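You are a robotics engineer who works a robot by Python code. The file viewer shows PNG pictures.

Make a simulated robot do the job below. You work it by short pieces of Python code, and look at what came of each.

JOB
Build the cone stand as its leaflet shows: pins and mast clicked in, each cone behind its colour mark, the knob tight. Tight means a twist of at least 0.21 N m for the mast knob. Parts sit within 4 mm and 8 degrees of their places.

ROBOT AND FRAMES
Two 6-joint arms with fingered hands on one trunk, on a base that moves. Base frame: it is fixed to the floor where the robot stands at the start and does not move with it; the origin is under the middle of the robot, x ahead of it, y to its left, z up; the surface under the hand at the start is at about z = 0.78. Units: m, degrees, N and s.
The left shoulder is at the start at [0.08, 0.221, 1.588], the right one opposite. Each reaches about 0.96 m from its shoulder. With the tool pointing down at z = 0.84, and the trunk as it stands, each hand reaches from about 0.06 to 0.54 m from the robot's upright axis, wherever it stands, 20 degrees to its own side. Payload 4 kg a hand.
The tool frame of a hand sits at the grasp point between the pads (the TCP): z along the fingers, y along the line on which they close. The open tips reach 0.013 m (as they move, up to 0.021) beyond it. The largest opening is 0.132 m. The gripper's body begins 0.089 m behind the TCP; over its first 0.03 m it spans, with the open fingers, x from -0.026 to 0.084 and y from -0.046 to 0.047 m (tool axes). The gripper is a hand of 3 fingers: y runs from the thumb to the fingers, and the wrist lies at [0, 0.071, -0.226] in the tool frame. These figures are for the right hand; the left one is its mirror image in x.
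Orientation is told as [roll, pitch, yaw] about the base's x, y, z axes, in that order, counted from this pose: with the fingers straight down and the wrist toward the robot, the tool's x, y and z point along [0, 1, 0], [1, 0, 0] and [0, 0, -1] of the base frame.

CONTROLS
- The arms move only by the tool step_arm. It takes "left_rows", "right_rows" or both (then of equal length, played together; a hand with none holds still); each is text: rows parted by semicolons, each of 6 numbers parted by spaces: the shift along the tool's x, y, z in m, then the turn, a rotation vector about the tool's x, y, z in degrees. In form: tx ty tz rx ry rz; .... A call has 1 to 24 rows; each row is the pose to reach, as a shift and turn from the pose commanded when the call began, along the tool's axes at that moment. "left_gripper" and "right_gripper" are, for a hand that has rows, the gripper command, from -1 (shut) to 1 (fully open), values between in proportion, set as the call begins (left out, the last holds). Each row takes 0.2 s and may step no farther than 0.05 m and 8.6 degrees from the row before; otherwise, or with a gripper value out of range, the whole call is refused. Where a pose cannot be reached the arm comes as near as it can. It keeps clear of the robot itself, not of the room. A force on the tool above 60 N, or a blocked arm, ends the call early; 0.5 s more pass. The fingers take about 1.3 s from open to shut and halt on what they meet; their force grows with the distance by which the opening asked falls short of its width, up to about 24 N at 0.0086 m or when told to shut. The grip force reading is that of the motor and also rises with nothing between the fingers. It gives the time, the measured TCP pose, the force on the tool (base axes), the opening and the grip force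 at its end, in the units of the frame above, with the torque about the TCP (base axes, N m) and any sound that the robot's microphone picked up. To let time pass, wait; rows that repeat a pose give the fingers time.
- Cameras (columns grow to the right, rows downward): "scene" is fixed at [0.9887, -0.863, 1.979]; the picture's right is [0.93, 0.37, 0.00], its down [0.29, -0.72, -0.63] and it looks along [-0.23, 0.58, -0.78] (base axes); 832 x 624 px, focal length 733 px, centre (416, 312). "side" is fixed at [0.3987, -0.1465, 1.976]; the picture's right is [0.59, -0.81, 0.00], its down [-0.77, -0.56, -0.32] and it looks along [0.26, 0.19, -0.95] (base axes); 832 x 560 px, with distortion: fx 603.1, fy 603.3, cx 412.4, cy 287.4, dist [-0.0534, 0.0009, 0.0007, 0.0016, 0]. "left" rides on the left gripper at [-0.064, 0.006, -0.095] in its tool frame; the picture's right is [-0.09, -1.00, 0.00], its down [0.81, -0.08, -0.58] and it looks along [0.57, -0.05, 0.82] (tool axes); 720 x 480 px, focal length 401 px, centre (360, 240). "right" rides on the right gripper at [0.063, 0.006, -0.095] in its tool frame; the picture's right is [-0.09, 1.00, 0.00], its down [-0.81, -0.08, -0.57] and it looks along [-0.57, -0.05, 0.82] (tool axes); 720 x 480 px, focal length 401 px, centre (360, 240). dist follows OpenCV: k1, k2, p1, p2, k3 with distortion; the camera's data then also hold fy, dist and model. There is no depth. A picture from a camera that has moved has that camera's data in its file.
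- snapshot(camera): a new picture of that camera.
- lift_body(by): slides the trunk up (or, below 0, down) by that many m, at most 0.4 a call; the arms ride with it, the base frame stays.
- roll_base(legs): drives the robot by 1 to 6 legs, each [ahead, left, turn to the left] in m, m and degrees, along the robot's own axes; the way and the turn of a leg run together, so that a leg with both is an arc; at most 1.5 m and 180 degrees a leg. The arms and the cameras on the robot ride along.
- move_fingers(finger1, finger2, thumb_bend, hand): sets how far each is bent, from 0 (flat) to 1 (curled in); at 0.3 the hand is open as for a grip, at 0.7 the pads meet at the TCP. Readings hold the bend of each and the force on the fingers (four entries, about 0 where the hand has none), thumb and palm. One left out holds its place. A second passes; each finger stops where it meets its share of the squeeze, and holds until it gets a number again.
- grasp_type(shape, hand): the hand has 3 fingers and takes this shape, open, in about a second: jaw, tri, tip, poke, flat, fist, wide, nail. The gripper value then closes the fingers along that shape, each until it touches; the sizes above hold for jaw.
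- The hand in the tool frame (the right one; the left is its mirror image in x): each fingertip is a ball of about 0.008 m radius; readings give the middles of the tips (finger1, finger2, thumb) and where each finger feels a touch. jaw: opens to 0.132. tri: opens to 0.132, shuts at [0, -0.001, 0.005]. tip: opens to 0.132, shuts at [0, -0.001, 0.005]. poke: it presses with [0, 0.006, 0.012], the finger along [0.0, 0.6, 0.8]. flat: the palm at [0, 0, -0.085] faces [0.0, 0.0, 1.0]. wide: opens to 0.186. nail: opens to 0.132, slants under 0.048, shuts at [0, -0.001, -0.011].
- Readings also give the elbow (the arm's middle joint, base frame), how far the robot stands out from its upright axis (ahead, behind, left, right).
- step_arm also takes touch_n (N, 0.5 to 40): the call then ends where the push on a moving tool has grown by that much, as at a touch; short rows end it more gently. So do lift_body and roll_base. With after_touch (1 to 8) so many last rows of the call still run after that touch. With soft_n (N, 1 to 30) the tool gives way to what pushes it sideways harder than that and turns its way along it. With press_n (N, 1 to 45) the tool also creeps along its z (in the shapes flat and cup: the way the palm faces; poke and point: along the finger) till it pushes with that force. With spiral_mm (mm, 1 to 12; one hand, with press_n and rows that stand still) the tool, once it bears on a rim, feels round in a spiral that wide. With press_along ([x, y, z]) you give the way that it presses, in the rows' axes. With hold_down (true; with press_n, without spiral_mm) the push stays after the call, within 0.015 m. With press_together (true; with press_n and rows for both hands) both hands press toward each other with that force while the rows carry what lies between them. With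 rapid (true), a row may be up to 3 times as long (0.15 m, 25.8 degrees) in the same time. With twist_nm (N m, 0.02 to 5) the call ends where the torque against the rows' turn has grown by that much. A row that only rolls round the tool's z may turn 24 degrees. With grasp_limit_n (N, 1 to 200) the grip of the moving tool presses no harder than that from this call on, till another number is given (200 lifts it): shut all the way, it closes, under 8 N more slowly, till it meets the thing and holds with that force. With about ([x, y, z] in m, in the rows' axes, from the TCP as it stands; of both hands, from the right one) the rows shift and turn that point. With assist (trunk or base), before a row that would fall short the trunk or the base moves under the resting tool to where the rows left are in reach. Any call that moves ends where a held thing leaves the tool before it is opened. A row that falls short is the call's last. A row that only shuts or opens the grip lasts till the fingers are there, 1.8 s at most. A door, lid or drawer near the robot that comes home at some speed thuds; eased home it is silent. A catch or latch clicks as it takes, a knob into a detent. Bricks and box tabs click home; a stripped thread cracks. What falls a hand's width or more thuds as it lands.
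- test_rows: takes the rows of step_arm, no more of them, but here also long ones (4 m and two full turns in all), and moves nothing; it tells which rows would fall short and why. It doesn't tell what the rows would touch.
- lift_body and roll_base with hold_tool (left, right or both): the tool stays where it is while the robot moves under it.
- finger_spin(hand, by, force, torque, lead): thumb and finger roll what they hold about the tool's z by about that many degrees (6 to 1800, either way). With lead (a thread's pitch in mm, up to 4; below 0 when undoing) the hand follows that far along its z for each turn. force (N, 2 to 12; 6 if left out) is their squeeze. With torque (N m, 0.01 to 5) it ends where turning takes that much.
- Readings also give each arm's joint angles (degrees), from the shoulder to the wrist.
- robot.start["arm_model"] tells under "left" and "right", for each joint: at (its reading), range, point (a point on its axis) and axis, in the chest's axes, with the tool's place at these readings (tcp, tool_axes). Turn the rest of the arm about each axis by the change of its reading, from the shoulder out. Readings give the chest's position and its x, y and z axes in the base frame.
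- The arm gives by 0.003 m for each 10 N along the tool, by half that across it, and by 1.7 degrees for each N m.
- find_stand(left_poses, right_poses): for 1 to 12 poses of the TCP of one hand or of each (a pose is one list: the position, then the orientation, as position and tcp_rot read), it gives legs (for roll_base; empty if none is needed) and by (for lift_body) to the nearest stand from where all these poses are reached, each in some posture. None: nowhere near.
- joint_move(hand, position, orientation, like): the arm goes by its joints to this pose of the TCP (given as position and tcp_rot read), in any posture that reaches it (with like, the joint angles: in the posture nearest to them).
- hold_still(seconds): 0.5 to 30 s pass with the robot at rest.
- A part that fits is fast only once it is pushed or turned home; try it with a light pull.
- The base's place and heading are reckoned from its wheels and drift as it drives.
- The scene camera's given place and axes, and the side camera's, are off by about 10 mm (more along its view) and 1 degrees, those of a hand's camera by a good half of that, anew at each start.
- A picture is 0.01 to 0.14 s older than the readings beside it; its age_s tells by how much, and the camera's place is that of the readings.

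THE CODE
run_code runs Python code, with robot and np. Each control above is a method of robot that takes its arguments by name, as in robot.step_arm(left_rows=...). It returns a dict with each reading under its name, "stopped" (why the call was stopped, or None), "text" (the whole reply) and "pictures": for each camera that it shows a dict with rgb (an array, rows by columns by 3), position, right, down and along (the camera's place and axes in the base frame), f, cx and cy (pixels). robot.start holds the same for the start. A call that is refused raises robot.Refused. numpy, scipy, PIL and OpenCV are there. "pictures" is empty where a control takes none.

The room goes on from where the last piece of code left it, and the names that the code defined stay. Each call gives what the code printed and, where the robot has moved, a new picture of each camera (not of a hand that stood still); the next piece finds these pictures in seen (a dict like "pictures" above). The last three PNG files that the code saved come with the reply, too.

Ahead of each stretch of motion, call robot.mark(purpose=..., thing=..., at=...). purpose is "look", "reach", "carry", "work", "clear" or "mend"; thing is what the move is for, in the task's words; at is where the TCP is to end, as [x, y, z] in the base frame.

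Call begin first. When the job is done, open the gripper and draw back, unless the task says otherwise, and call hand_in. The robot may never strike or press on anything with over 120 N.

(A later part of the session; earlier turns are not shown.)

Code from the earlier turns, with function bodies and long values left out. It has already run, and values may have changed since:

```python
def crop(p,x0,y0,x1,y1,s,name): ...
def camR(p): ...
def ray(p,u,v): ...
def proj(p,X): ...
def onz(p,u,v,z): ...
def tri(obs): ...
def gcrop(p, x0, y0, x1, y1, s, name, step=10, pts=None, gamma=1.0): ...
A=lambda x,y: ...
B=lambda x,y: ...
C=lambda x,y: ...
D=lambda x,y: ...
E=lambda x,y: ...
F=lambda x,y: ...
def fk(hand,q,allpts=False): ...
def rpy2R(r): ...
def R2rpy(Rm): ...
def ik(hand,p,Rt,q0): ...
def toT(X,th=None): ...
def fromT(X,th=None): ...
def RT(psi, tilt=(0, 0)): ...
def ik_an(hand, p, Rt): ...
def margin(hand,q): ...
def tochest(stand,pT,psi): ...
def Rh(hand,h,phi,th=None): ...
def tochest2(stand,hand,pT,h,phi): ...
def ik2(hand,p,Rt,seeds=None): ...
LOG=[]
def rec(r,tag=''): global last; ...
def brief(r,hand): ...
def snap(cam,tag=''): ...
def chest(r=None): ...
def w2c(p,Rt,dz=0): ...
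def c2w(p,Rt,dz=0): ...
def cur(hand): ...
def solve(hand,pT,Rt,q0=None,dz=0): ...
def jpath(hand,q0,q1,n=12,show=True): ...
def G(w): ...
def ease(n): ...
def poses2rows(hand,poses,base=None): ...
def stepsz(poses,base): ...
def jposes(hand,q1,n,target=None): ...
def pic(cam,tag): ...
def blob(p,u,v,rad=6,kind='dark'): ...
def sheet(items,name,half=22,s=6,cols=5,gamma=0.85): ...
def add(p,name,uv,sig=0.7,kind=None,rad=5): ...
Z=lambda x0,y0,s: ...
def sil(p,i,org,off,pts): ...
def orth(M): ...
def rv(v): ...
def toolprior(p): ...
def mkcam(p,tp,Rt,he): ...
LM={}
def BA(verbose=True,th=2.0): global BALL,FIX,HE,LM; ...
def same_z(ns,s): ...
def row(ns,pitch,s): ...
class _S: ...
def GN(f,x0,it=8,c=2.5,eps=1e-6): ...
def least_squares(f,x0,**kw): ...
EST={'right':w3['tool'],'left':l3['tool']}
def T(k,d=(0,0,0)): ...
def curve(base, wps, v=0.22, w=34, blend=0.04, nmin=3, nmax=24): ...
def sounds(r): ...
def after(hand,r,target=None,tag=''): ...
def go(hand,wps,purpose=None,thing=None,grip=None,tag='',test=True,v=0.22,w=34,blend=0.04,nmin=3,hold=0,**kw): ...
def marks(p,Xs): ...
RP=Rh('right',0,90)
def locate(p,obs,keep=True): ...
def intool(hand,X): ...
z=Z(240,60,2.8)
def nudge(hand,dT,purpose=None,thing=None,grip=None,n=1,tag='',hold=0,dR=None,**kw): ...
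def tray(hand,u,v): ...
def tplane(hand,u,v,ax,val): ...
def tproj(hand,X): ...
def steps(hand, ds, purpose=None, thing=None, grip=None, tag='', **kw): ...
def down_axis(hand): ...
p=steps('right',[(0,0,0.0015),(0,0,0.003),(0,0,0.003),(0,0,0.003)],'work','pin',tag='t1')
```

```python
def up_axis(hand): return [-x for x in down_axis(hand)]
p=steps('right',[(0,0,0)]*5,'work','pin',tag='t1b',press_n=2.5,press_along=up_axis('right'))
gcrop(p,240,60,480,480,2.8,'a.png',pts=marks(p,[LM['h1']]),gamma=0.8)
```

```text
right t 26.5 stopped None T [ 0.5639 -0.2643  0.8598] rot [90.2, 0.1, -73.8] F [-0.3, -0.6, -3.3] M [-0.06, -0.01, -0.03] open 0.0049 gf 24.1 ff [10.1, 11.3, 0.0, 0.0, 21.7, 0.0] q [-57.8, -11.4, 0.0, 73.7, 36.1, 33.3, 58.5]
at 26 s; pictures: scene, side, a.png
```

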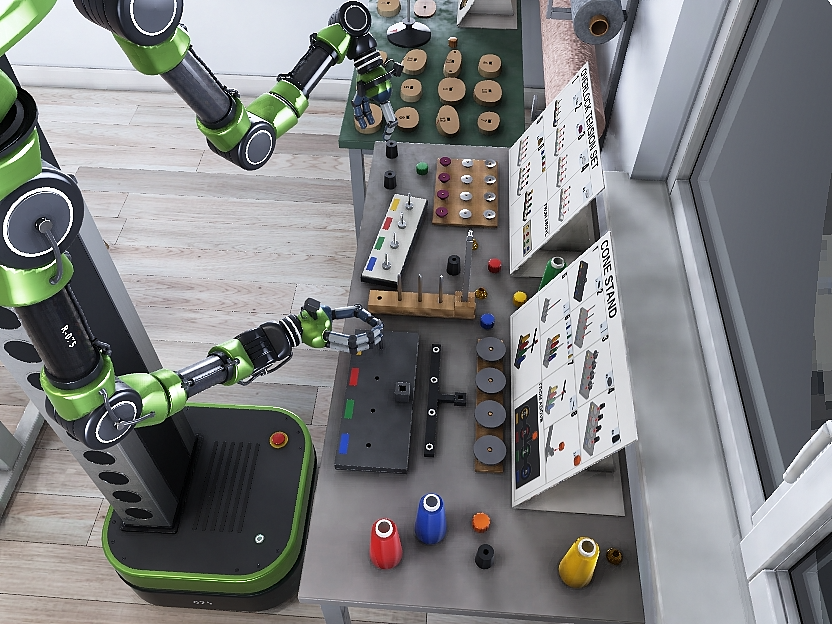

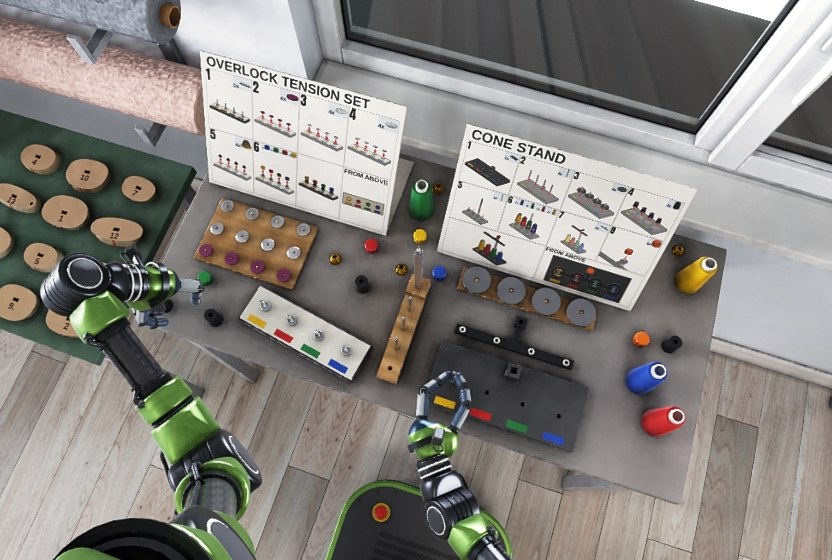

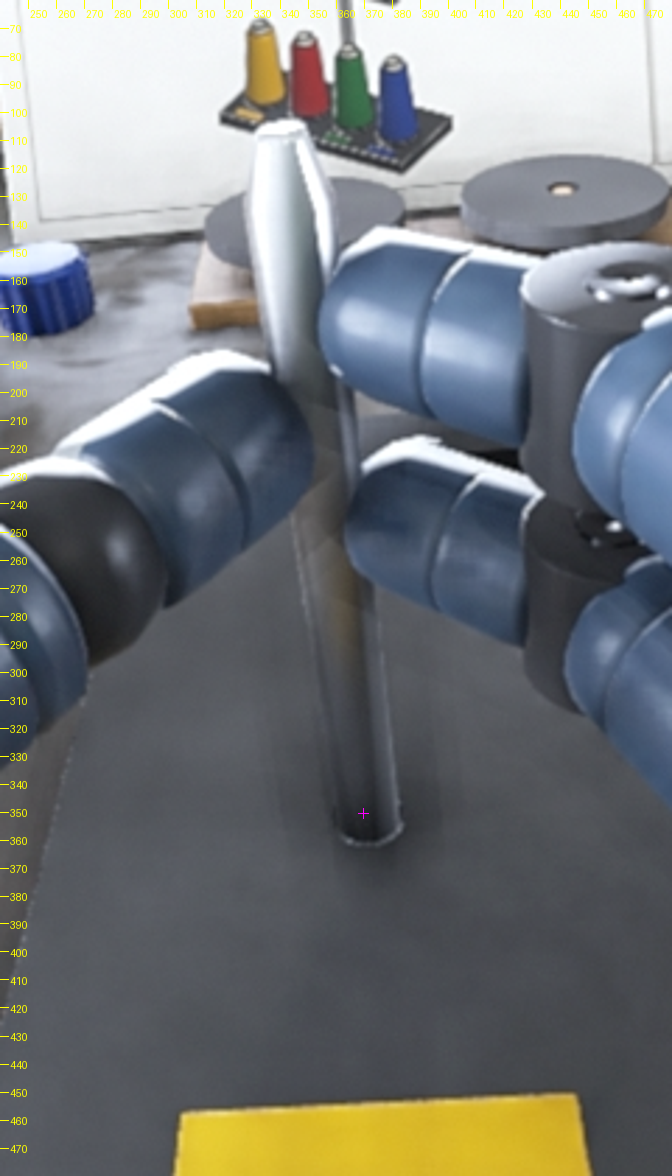

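```python
def go(hand,wps,purpose=None,thing=None,grip=None,tag='',test=True,v=0.22,w=34,blend=0.04,nmin=3,hold=0,lead=0,bias=(0,0,0),**kw):
    base=(EST[hand][0]+fromT(bias),EST[hand][1]); ps=curve(base,wps,v,w,blend,nmin,24-hold-lead); ps=[base]*lead+ps+[ps[-1]]*hold
    rows=poses2rows(hand,ps,base)
    if test:
        t=robot.test_rows(**{hand+'_rows':rows})['text']
        if not t.startswith('every row'): print(t); raise RuntimeError('not in reach')
    if purpose: robot.mark(purpose=purpose,thing=thing,at=[float(x) for x in ps[-1][0]])
    a={hand+'_rows':rows}; a.update(kw)
    if grip is not None: a[hand+'_gripper']=grip
    return after(hand,robot.step_arm(**a),ps[-1],tag)
def topin(k,tag):
    c=toT(EST['right'][0]); g=T(k); g=np.array([g[0]-0.004,g[1]+0.0003,0.858])
    p=go('right',[((0.53,c[1],0.861),RP),((0.53,g[1],0.861),RP),(g,RP)],'reach','pin',grip=G(0.026),tag=tag,v=0.17,blend=[0.016,0.035],lead=1,bias=(0,0,0.0015))
    tp,Rt=EST['right']
    gcrop(p,240,60,480,480,2.8,'a.png',pts=marks(p,[LM[k[:2]],LM[k],LM['p1b']]+[tp+Rt@t for t in p['tips']]))
    return p
p=topin('p2b','g2')
```

```text
reading-target mm [-0.6  0.2 -1.6] deg [ 0.15 -0.07 -0.17]
right t 30.1 stopped None T [ 0.5915 -0.1414  0.8561] rot [90.1, 0.1, -73.9] F [-0.3, -0.1, -0.3] M [-0.04, 0.01, 0.01] open 0.0259 gf 0.0 ff [0.0, 0.0, 0.0, 0.0, 0.1, 0.0] q [-63.9, 8.7, 0.0, 50.8, 42.4, 38.8, 54.5]
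at 30 s; pictures: scene, right, side, a.png
```

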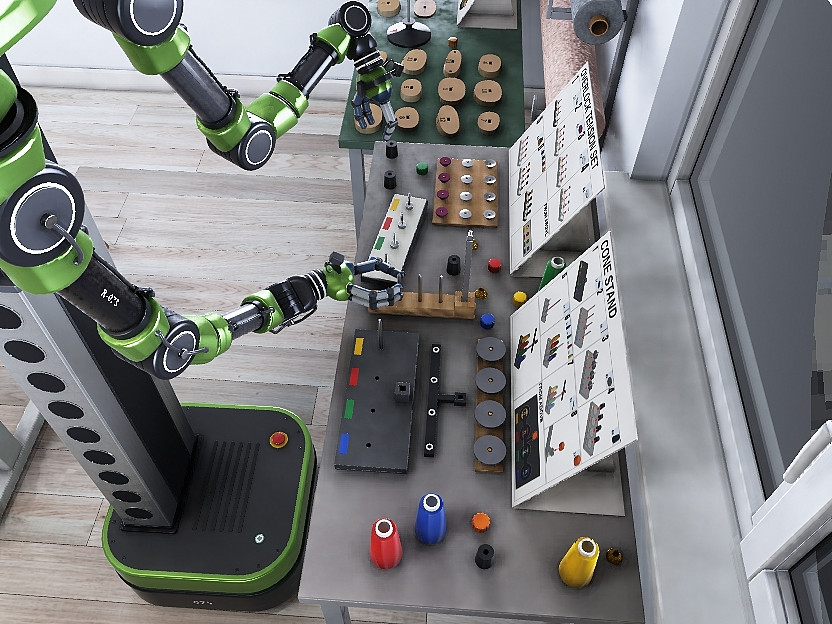

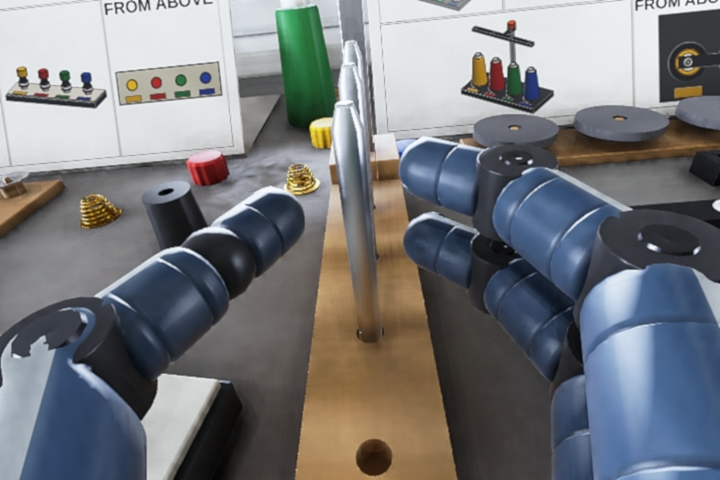

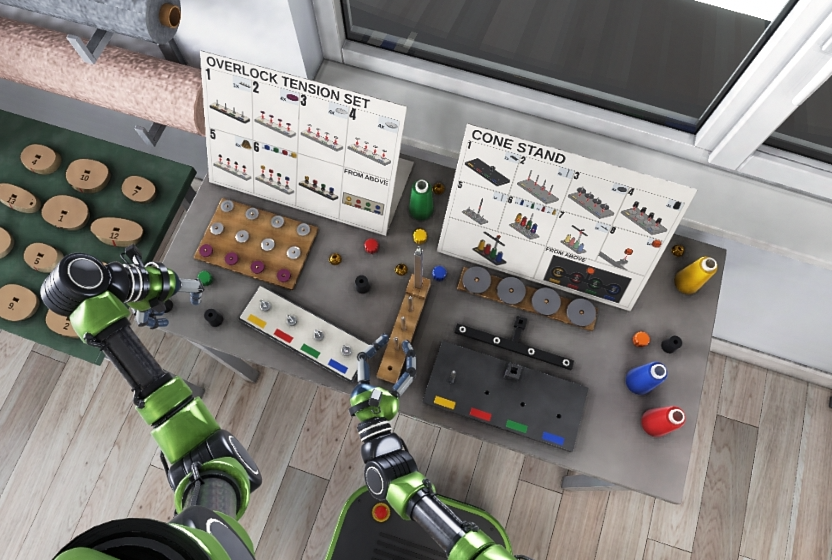

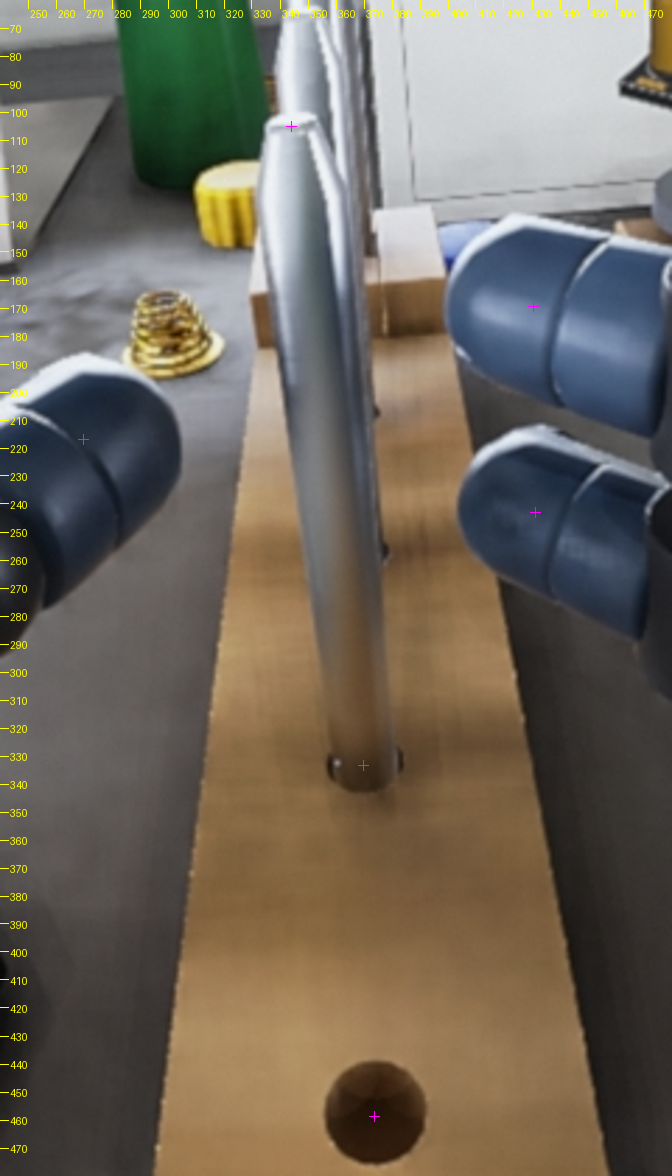

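```python
def carrypin(hk,tag):
    c=toT(EST['right'][0]); h=T(hk,(-0.005,0.0004,0))
    p=go('right',[(c+[0,0,0.05],RP),((0.53,-0.225,0.905),RP),((0.53,h[1]+0.03,0.902),RP),((h[0],h[1],0.889),RP)],'carry','pin',tag=tag,v=0.17,blend=[0.02,0.04,0.02])
    gcrop(p,240,60,480,480,2.8,'a.png',pts=marks(p,[LM[hk]]),gamma=0.8)
    gcrop(p,345,320,410,420,10,'b.png',step=5,gamma=0.6)
    return p
locate(p,[('p2',z(291,123),1),('p2b',z(366,765),1),('p1b',z(375.5,1112),0.8),('k3',blob(p,166,192,7),0.7)])
print(intool('right',LM['p2']),intool('right',LM['p2b']))
p=nudge('right',(0.0003,0,0),grip=-1,tag='g2c'); pg=p
gcrop(p,345,300,410,360,10,'c.png',step=5,gamma=0.8)
if last['right_opening']>0.004 and last['right_grasp_force']>20: p=carrypin('h2','o2')
```

```text
located T [ 0.5915 -0.1412  0.8569] shift mm [-0.  -0.   0.5] [ 0.06 -0.03 -0.03] {'p2': [0.2, 0.1], 'p2b': [-0.6, -0.5], 'p1b': [0.1, 0.3], 'k3': [0.1, -0.4]}
[0.0297 0.0005 0.0047] [-0.0484  0.0007  0.0045]
   reading-target mm [-0.9 -0.1  0.6] deg [-0.1   0.07 -0.01]
right t 31.6 stopped None T [ 0.5911 -0.141   0.8568] rot [90.1, 0.1, -73.9] F [0.2, 0.2, -0.5] M [-0.04, -0.01, -0.02] open 0.0034 gf 24.3 ff [12.0, 11.9, 0.0, 0.0, 23.4, 0.0] q [-63.9, 8.5, 0.0, 51.4, 42.6, 38.6, 54.2]
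at 32 s; pictures: scene, right, side, c.png
```

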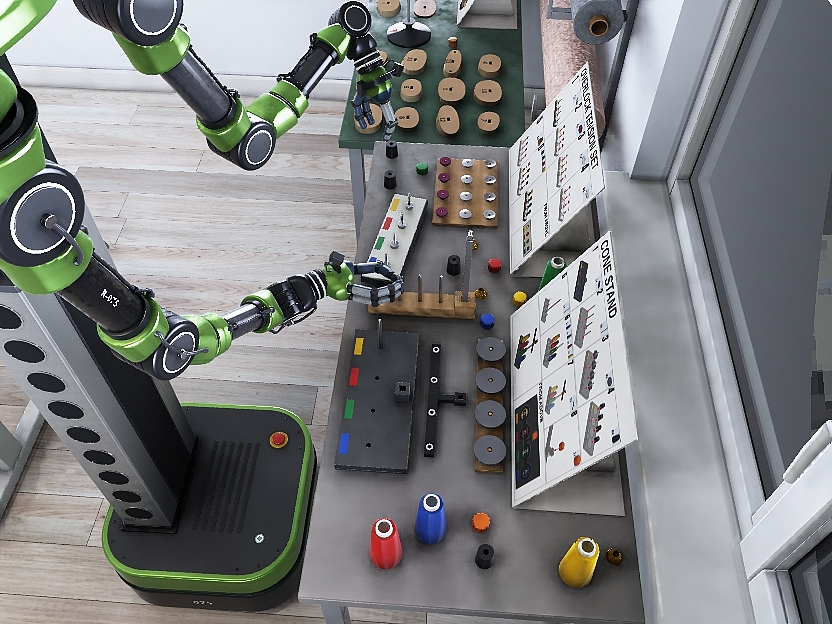

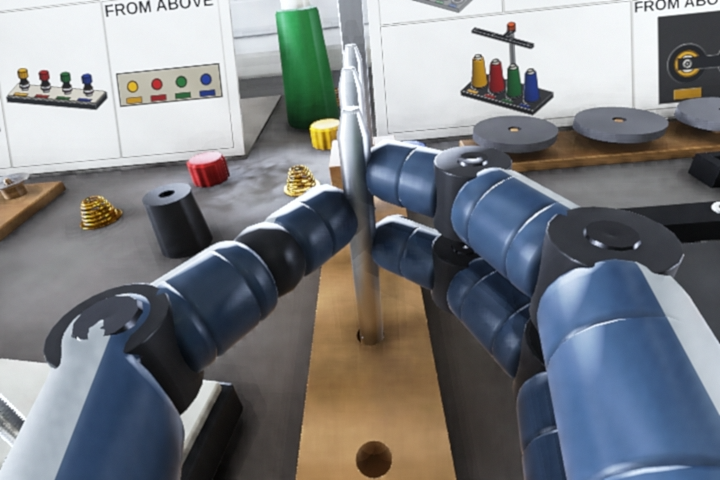

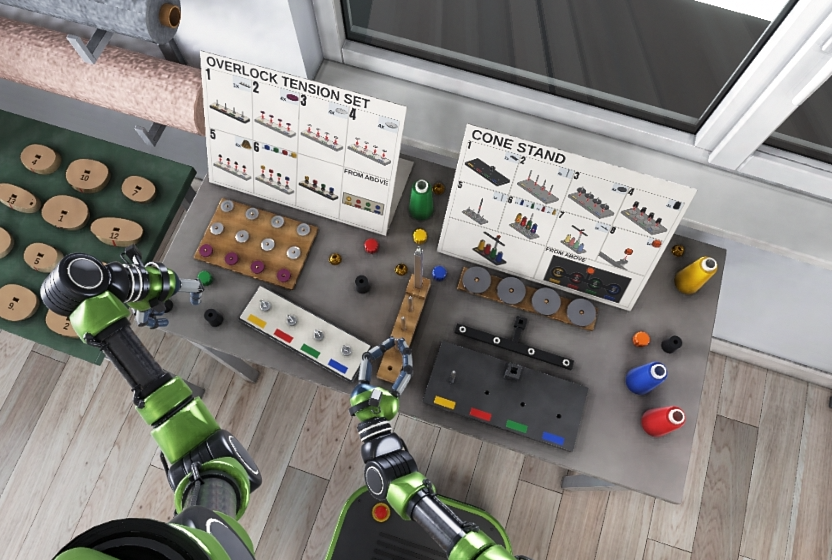

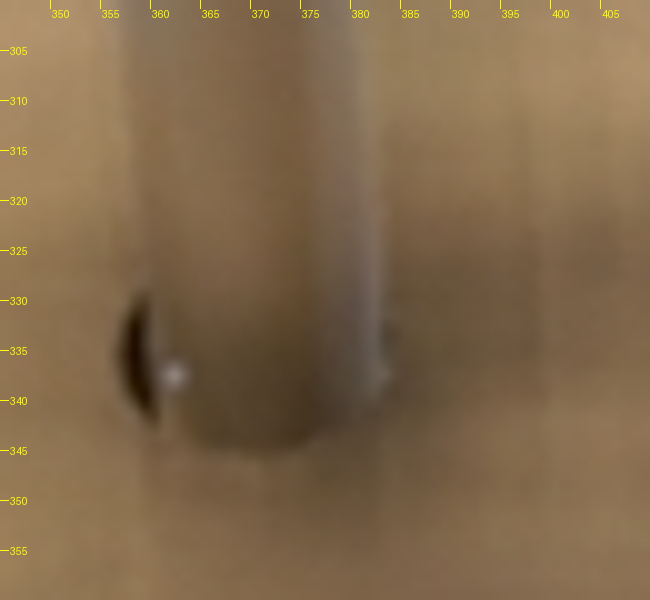

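```python
locate(p,[('p2b',(370.2,335.2),1),('p1b',(373.8,459.3),1),('k3',blob(p,167,194,7),0.7),('e1',blob(p,588,216,1,'ring') if False else (0,0),1e6)][:3],keep=False)
p=carrypin('h2','o2')
```

```text
located T [ 0.5913 -0.1413  0.8584] shift mm [ 0.3 -0.1  1. ] [ 0.04 -0.03 -0.01] {'p2b': [-0.2, -0.1], 'p1b': [0.2, 0.1], 'k3': [-0.0, -0.4]}
   reading-target mm [ 2.9 -0.5 -2.1] deg [0.02 0.32 0.04]
right t 34.5 stopped None T [ 0.5671 -0.3364  0.8862] rot [89.7, 0.0, -73.6] F [-0.7, 0.4, -1.0] M [0.0, -0.01, -0.02] open 0.0027 gf 23.9 ff [11.3, 11.8, 0.0, 0.0, 23.0, 0.0] q [-45.6, -21.6, 0.0, 87.1, 15.4, 25.1, 76.2]
at 34 s; pictures: scene, right, side, a.png, b.png
```

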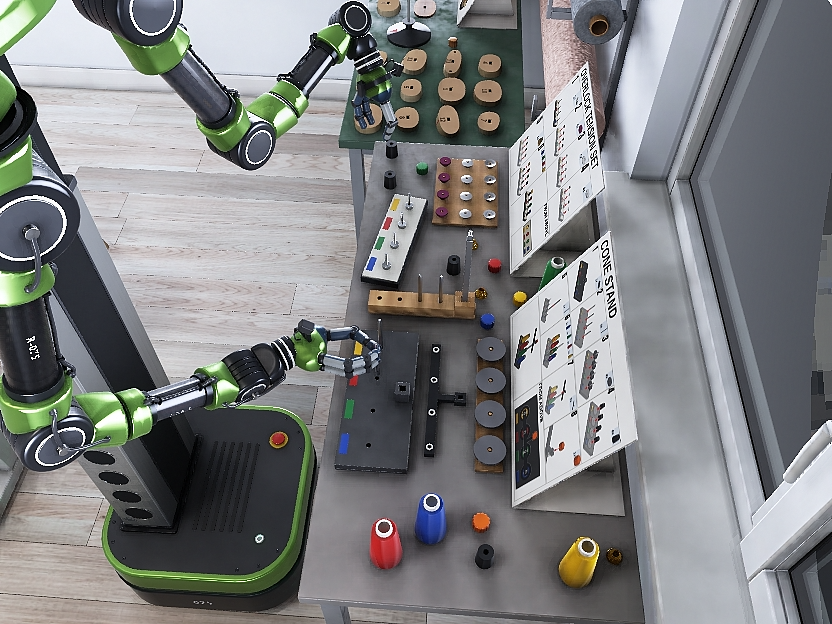

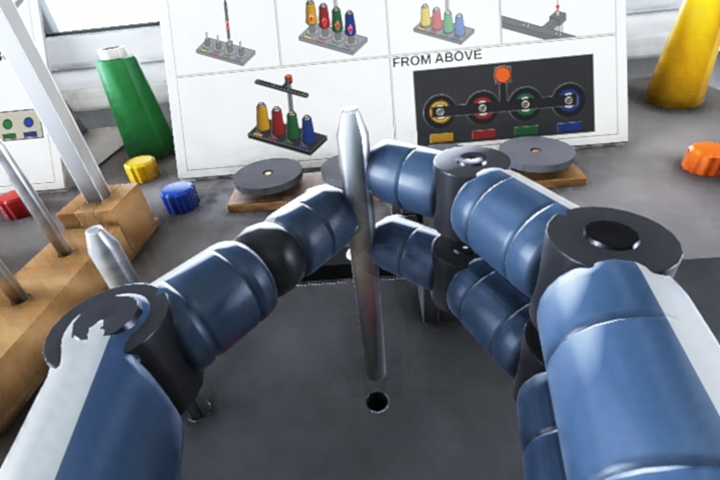

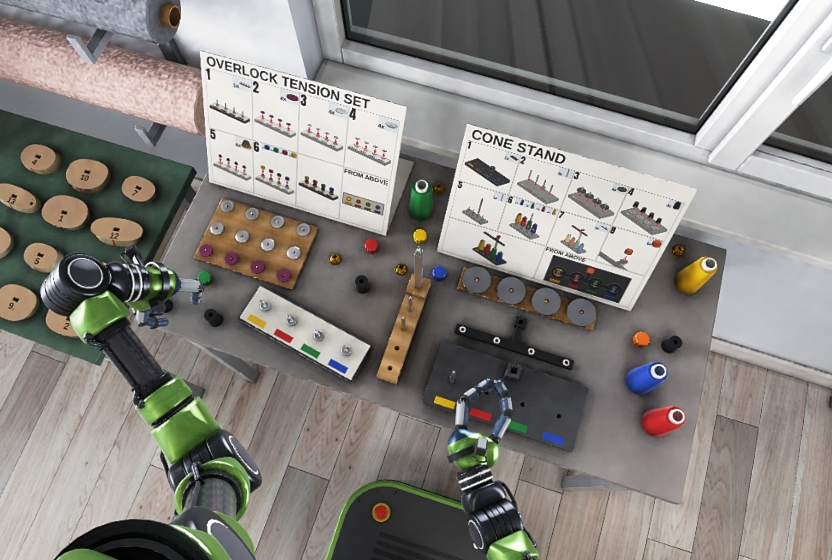

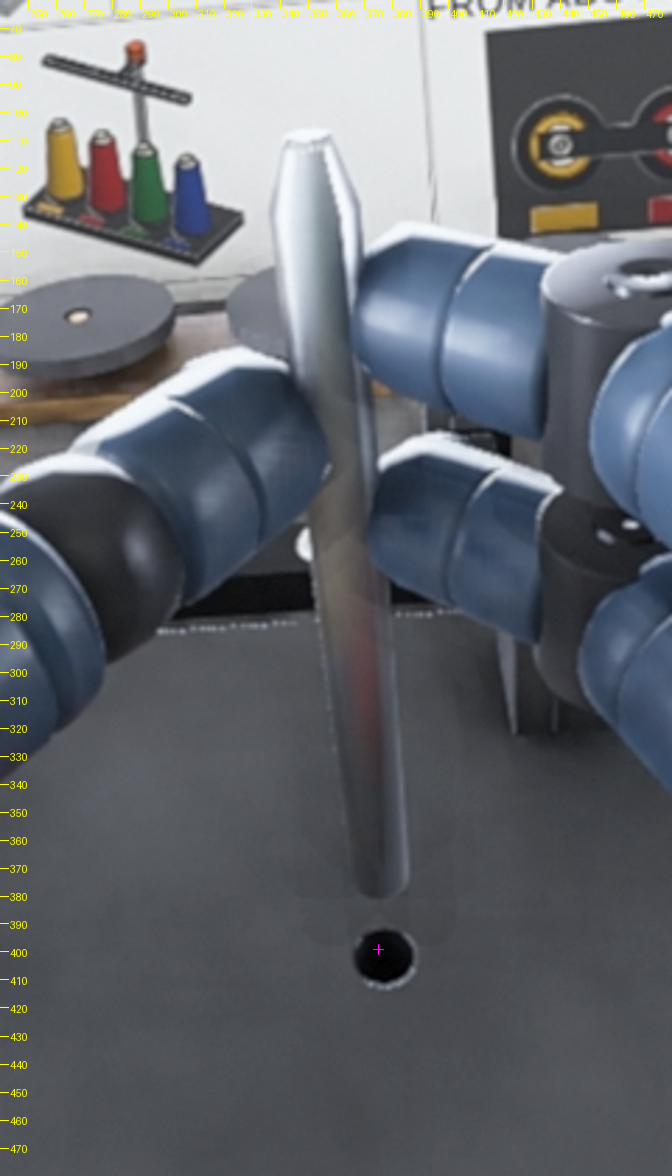

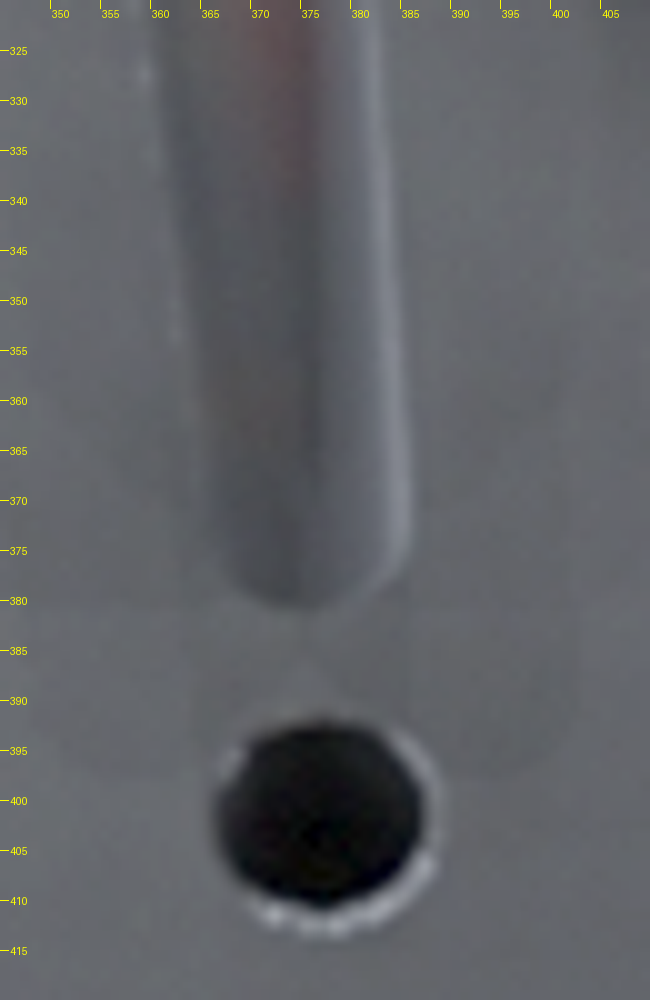

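```python
def look(p,names,name='c.png',half=14,s=8,cols=6,gamma=0.8):
    it=[]
    for n in names:
        u,v=proj(p['cal'],LM[n])
        if 0<u<720 and 0<v<480: it.append((n,p,u,v))
    sheet(it,name,half,s,cols,gamma)
look(p,['d1','d4','bluek','yelk','lf_bl','lf_br','green','knob','p4b','redk','mb_fr','h2'],'a.png')
print(tplane('right',374.9,371.2,0,-0.0703),tplane('right',375.8,372.6,0,-0.0709),tplane('right',*z(308,137),0,0.0285),intool('right',LM['h2']))
```

```text
[-0.0703  0.0008  0.0051] [-0.0709  0.0011  0.0049] [0.0285 0.0018 0.0044] [-0.0842 -0.      0.0025]
at 34 s; pictures: a.png
```

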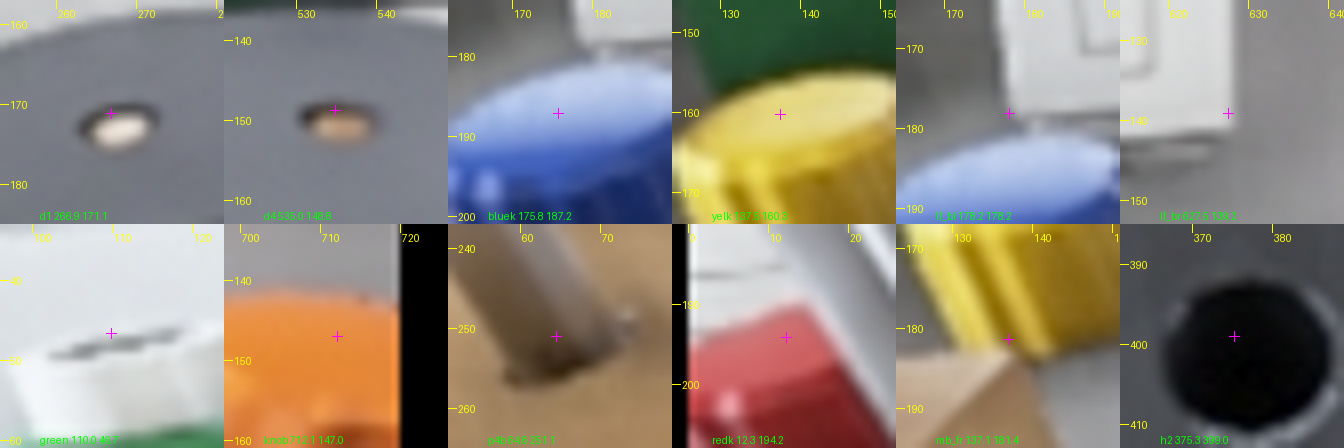

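```python
locate(p,[('h2',blob(p,377,401.5,15),0.5),('d1',(268,172.6),0.7),('d4',(535.5,150),0.7),('lf_bl',(178,179.5),1),('lf_br',(628.3,141),1.5),('green',(110.8,48),1),('p4b',(66,253),1),('mb_fr',(137.5,182.8),1)])
def pin_in(hk,tip,tag):
    tp,Rt=EST['right']; d=toT(LM[hk]-(tp+Rt@np.array(tip))); print('tip to hole mm',d*1000)
    gap=-d[2]; zs=[gap*0.35,gap*0.68,gap-0.002,gap+0.001,gap+0.004,gap+0.008,gap+0.012,gap+0.016]
    z0=toT(tp)[2]-gap
    p=steps('right',[(d[0],d[1],-dz) for dz in zs],'work','pin',tag=tag,touch_n=5)
    depth=z0-toT(EST['right'][0])[2]; print('depth mm',depth*1000)
    if depth>0.007:
        p=steps('right',[(0,0,0)]*5,'work','pin',tag=tag+'c',press_n=15,press_along=down_axis('right'))
        if 'snap' in last['text']: p=steps('right',[(0,0,0)]*6,'work','pin',tag=tag+'t',press_n=2.5,press_along=up_axis('right'))
    gcrop(p,240,60,480,480,2.8,'a.png',pts=marks(p,[LM[hk]]),gamma=0.8)
    return p
p=pin_in('h2',(-0.0709,0.0011,0.0049),'i2')
```

```text
located T [ 0.5676 -0.3352  0.8877] shift mm [0.5 0.5 0.8] [ 0.02 -0.04 -0.01] {'h2': [-0.1, -0.1], 'd1': [-0.4, -0.1], 'd4': [0.2, 0.1], 'lf_bl': [0.8, -0.1], 'lf_br': [-0.2, -0.6], 'green': [-0.1, 0.0], 'p4b': [-0.4, -0.2], 'mb_fr': [0.4, 0.1]}
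tip to hole mm [ -3.01     0.5787 -14.1248]
right t 36.8 stopped stopped in row 8 (right hand): the force on the tool changed by as much as was asked; the commanded pose now lies on the row's line, as far along as the tool got T [ 0.5632 -0.3344  0.8641] rot [89.6, -0.1, -73.7] F [0.3, -0.3, -3.2] M [-0.02, 0.02, 0.04] open 0.0023 gf 23.9 ff [11.9, 12.1, 0.0, 0.0, 23.5, 0.1] q [-46.5, -19.7, 0.0, 81.3, 15.5, 29.0, 76.5]
  >> stopped in row 8 (right hand): the force on the tool changed by as much as was asked; the commanded pose now lies on the row's line, as far along as the tool got
depth mm 9.501511014324059
right t 38.1 stopped None T [ 0.5634 -0.3338  0.8583] rot [90.5, 0.0, -73.7] F [1.1, -1.6, 13.3] M [-0.05, -0.07, -0.03] open 0.0023 gf 24.0 ff [11.6, 13.6, 0.0, 0.0, 23.0, 0.0] q [-46.6, -18.6, 0.0, 78.6, 14.7, 31.3, 77.0]
  >> heard: snap
right t 39.6 stopped None T [ 0.5643 -0.3354  0.8642] rot [90.0, -0.1, -73.7] F [0.7, -0.5, 0.5] M [-0.06, 0.0, 0.02] open 0.0024 gf 24.2 ff [11.4, 13.4, 0.0, 0.1, 23.9, 0.1] q [-46.6, -19.5, 0.0, 81.0, 15.6, 29.4, 76.3]
at 40 s; pictures: scene, right, side, a.png
```

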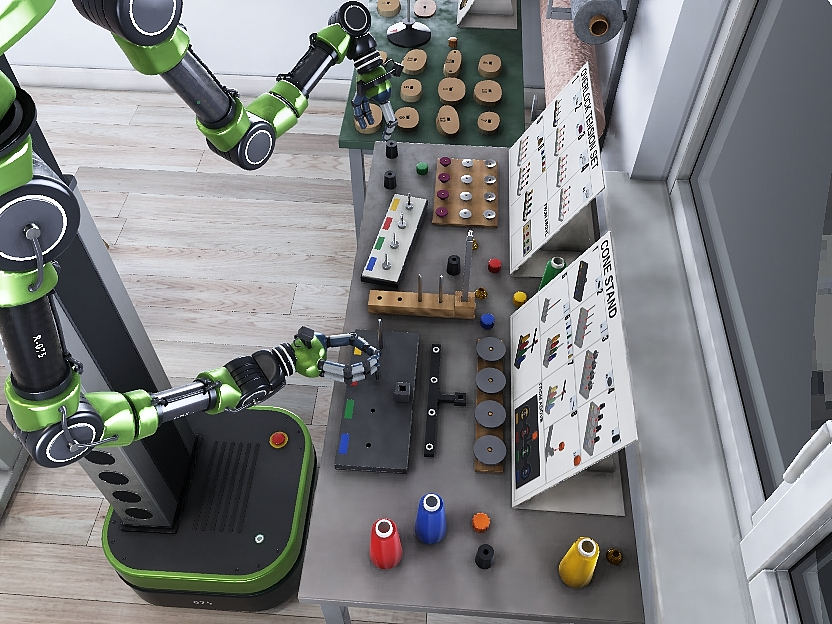

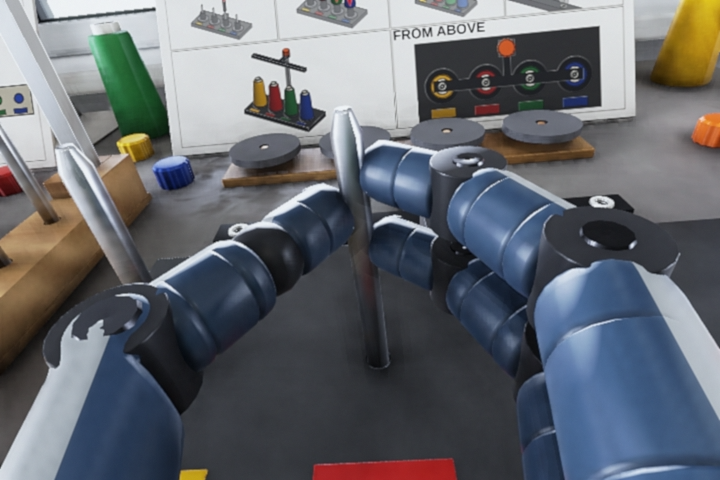

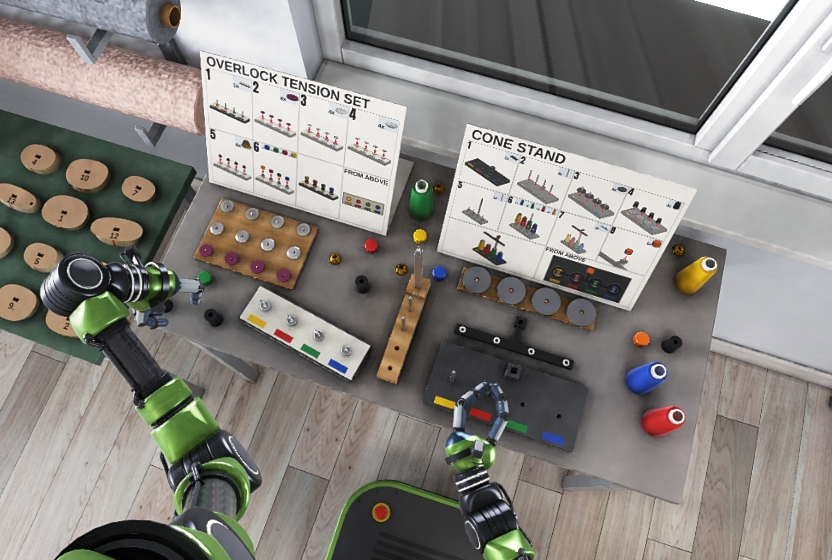

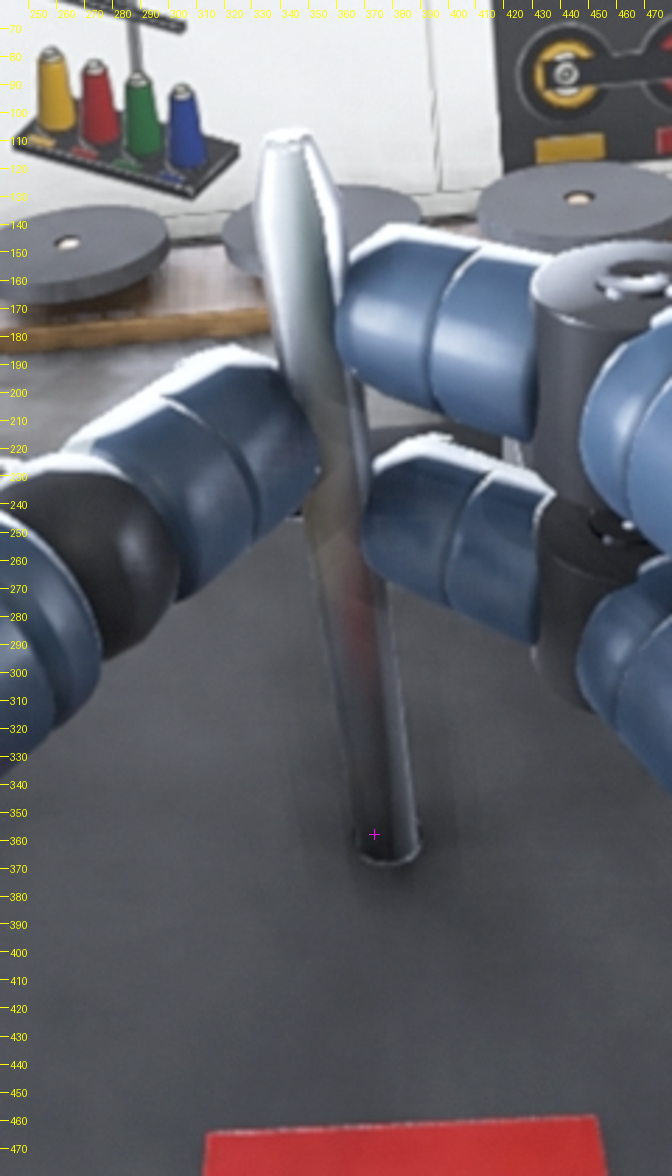

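```python
print(LOG[-1][1]['text'])
p=steps('right',[(0,0,0)]*6,'mend','pin',tag='i2c2',press_n=15,press_along=down_axis('right'))
print(last['text'])
gcrop(p,240,60,480,480,2.8,'a.png',pts=marks(p,[LM['h2']]),gamma=0.8)
```

```text
clock: 39.6
left_position: [0.4223, 0.3787, 0.9392]
left_tcp_rot: [-0.2, 0.4, 152.5]
left_force: [-0.1, -0.2, 0.0]
left_mean force: [-0.17, 0.19, 0.02]
left_wrist_torque: [0.02, 0.04, 0.0]
left_opening: 0.0492
left_grasp_force: 0.0
left_shape: jaw
left_bend: [0.55, 0.55, 0.55]
left_finger forces: [0.1, 0.1, 0.0, 0.0, 0.0, 0.0]
left_fingertips: [[-0.0118, 0.0326, 0.0046], [0.0122, 0.0329, 0.0048], [-0.0005, -0.0343, 0.004]]
left_joint angles: [56.1, 16.7, 0.0, 94.3, 43.5, -112.7, 95.8]
left_elbow: [0.2651, 0.093, 1.0813]
right_position: [0.6358, -0.1634, 0.8642]
right_tcp_rot: [90.0, -0.1, -73.7]
right_force: [0.7, -0.5, 0.5]
right_mean force: [0.32, -0.52, -0.19]
right_wrist_torque: [-0.06, 0.0, 0.02]
right_opening: 0.0024
right_grasp_force: 24.2
right_shape: tip
right_bend: [0.69, 0.69, 0.71]
right_finger forces: [11.4, 13.4, 0.0, 0.1, 23.9, 0.1]
right_fingertips: [[0.0126, 0.0096, 0.0053], [-0.0118, 0.0098, 0.0054], [-0.0008, -0.0093, 0.0049]]
right_touch: [[0.0108, 0.0045, 0.0051], [-0.0119, 0.0048, 0.005], [-0.0005, -0.0031, 0.0047]]
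right_joint angles: [-46.6, -19.5, 0.0, 81.0, 15.6, 29.4, 76.3]
right_elbow: [0.3144, -0.5485, 1.062]
right joints allow a turn about the tool's z of: [130.0, -10.0]
trunk travel left (down, up): [-0.68, 0.16]
robot x, y, heading: [0.212, -0.2838, 17.1]
stands out: [0.463, 0.29, 0.684, 0.367]
chest position: [0.2124, -0.2793, 1.4283]
chest axes: [[0.9547, 0.2975, -0.001], [-0.2975, 0.9547, -0.001], [0.0007, 0.0012, 1.0]]
right t 41.3 stopped None T [ 0.5636 -0.3323  0.8593] rot [90.2, -0.1, -73.6] F [0.1, -0.8, 6.8] M [-0.02, -0.05, -0.01] open 0.0024 gf 23.6 ff [11.7, 13.2, 0.0, 0.0, 24.1, 0.0] q [-46.5, -18.9, 0.0, 79.2, 14.8, 30.7, 77.0]
clock: 41.3
left_position: [0.4222, 0.3787, 0.9392]
left_tcp_rot: [-0.2, 0.4, 152.5]
left_force: [-0.6, 0.0, -0.2]
left_mean force: [-0.04, 0.02, -0.1]
left_wrist_torque: [-0.02, 0.02, 0.0]
left_opening: 0.0492
left_grasp_force: 0.1
left_shape: jaw
left_bend: [0.55, 0.55, 0.55]
left_finger forces: [0.0, 0.1, 0.0, 0.0, 0.0, 0.1]
left_fingertips: [[-0.0118, 0.0326, 0.0046], [0.0122, 0.0329, 0.0048], [-0.0005, -0.0343, 0.004]]
left_joint angles: [56.1, 16.7, 0.0, 94.3, 43.5, -112.7, 95.8]
left_elbow: [0.2637, 0.0924, 1.08]
right_position: [0.6342, -0.1606, 0.8593]
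right_tcp_rot: [90.2, -0.1, -73.6]
right_force: [0.1, -0.8, 6.8]
right_mean force: [0.09, -0.73, 7.65]
right_wrist_torque: [-0.02, -0.05, -0.01]
right_opening: 0.0024
right_grasp_force: 23.6
right_shape: tip
right_bend: [0.69, 0.69, 0.71]
right_finger forces: [11.7, 13.2, 0.0, 0.0, 24.1, 0.0]
right_fingertips: [[0.0126, 0.0096, 0.0053], [-0.0118, 0.0098, 0.0054], [-0.0008, -0.0093, 0.0049]]
right_touch: [[0.0105, 0.0057, 0.0053], [-0.012, 0.0048, 0.0054], [-0.0002, -0.0024, 0.0045]]
right_joint angles: [-46.5, -18.9, 0.0, 79.2, 14.8, 30.7, 77.0]
right_elbow: [0.3193, -0.5446, 1.0619]
right joints allow a turn about the tool's z of: [120.0, -10.0]
trunk travel left (down, up): [-0.68, 0.16]
robot x, y, heading: [0.2121, -0.2838, 17.1]
stands out: [0.463, 0.29, 0.684, 0.365]
chest position: [0.2119, -0.2794, 1.4282]
chest axes: [[0.9547, 0.2975, -0.0006], [-0.2975, 0.9547, -0.001], [0.0003, 0.0011, 1.0]]
at 41 s; pictures: scene, right, side, a.png
```

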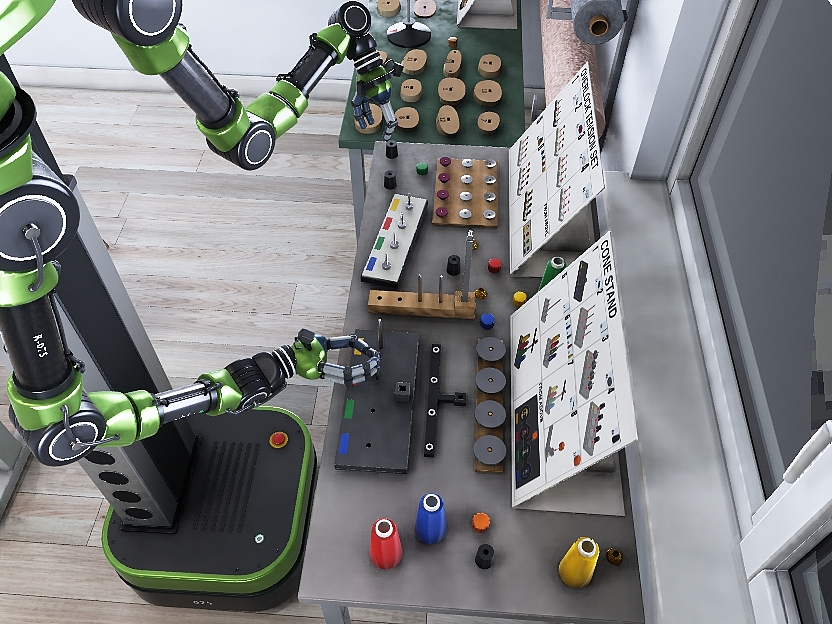

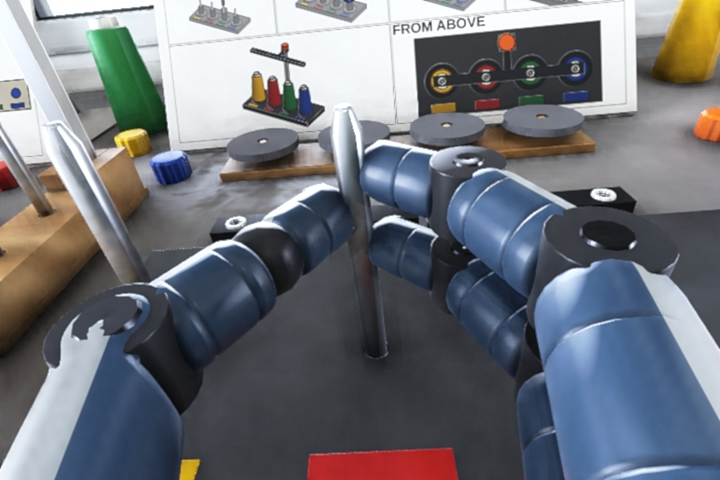

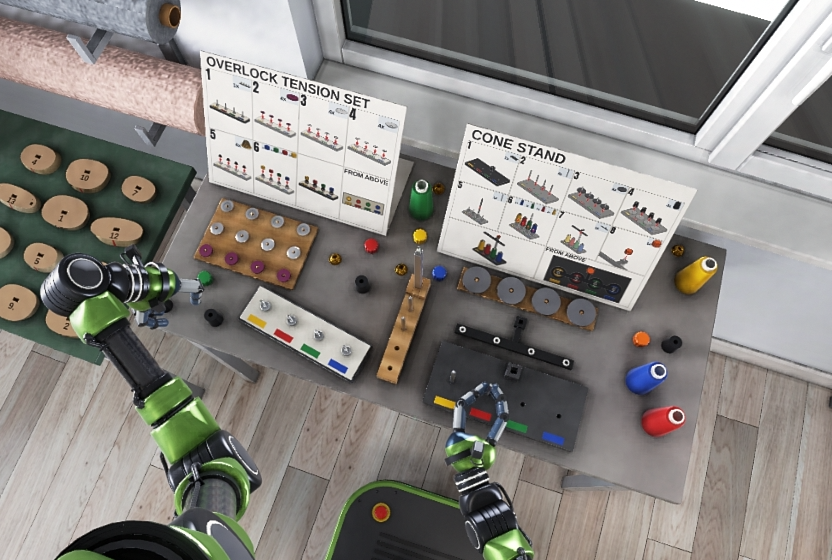

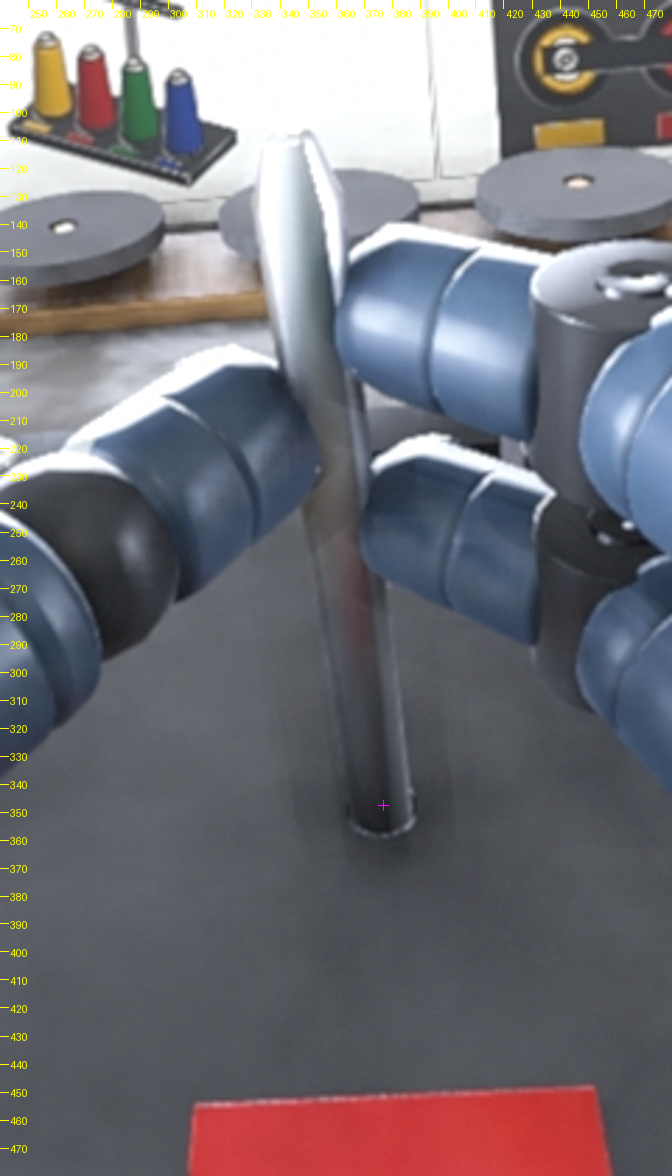

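```python
def pinlen(p,zt=0.005):
    pass
def mf(hand='right'): return last.get(hand+'_mean force')
p=steps('right',[(0,0,0.002),(0,0,0.004),(0,0,0.005),(0,0,0.005),(0,0,0.005)],'work','pin',tag='t2b'); print(mf())
gcrop(p,240,60,480,480,2.8,'a.png',pts=marks(p,[LM['h2']]),gamma=0.8)
```

```text
reading-target mm [-0.3 -0.8 -4.9] deg [ 0.01  0.43 -0.01]
right t 42.4 stopped None T [ 0.5635 -0.3334  0.8591] rot [89.7, -0.1, -73.6] F [0.4, 0.1, -0.3] M [0.0, -0.03, 0.05] open 0.0024 gf 23.3 ff [11.8, 12.5, 0.1, 0.0, 23.8, 0.1] q [-46.7, -19.3, 0.0, 80.0, 15.6, 30.0, 76.6]
[0.66, -0.77, 0.09]
at 42 s; pictures: scene, side, a.png
```

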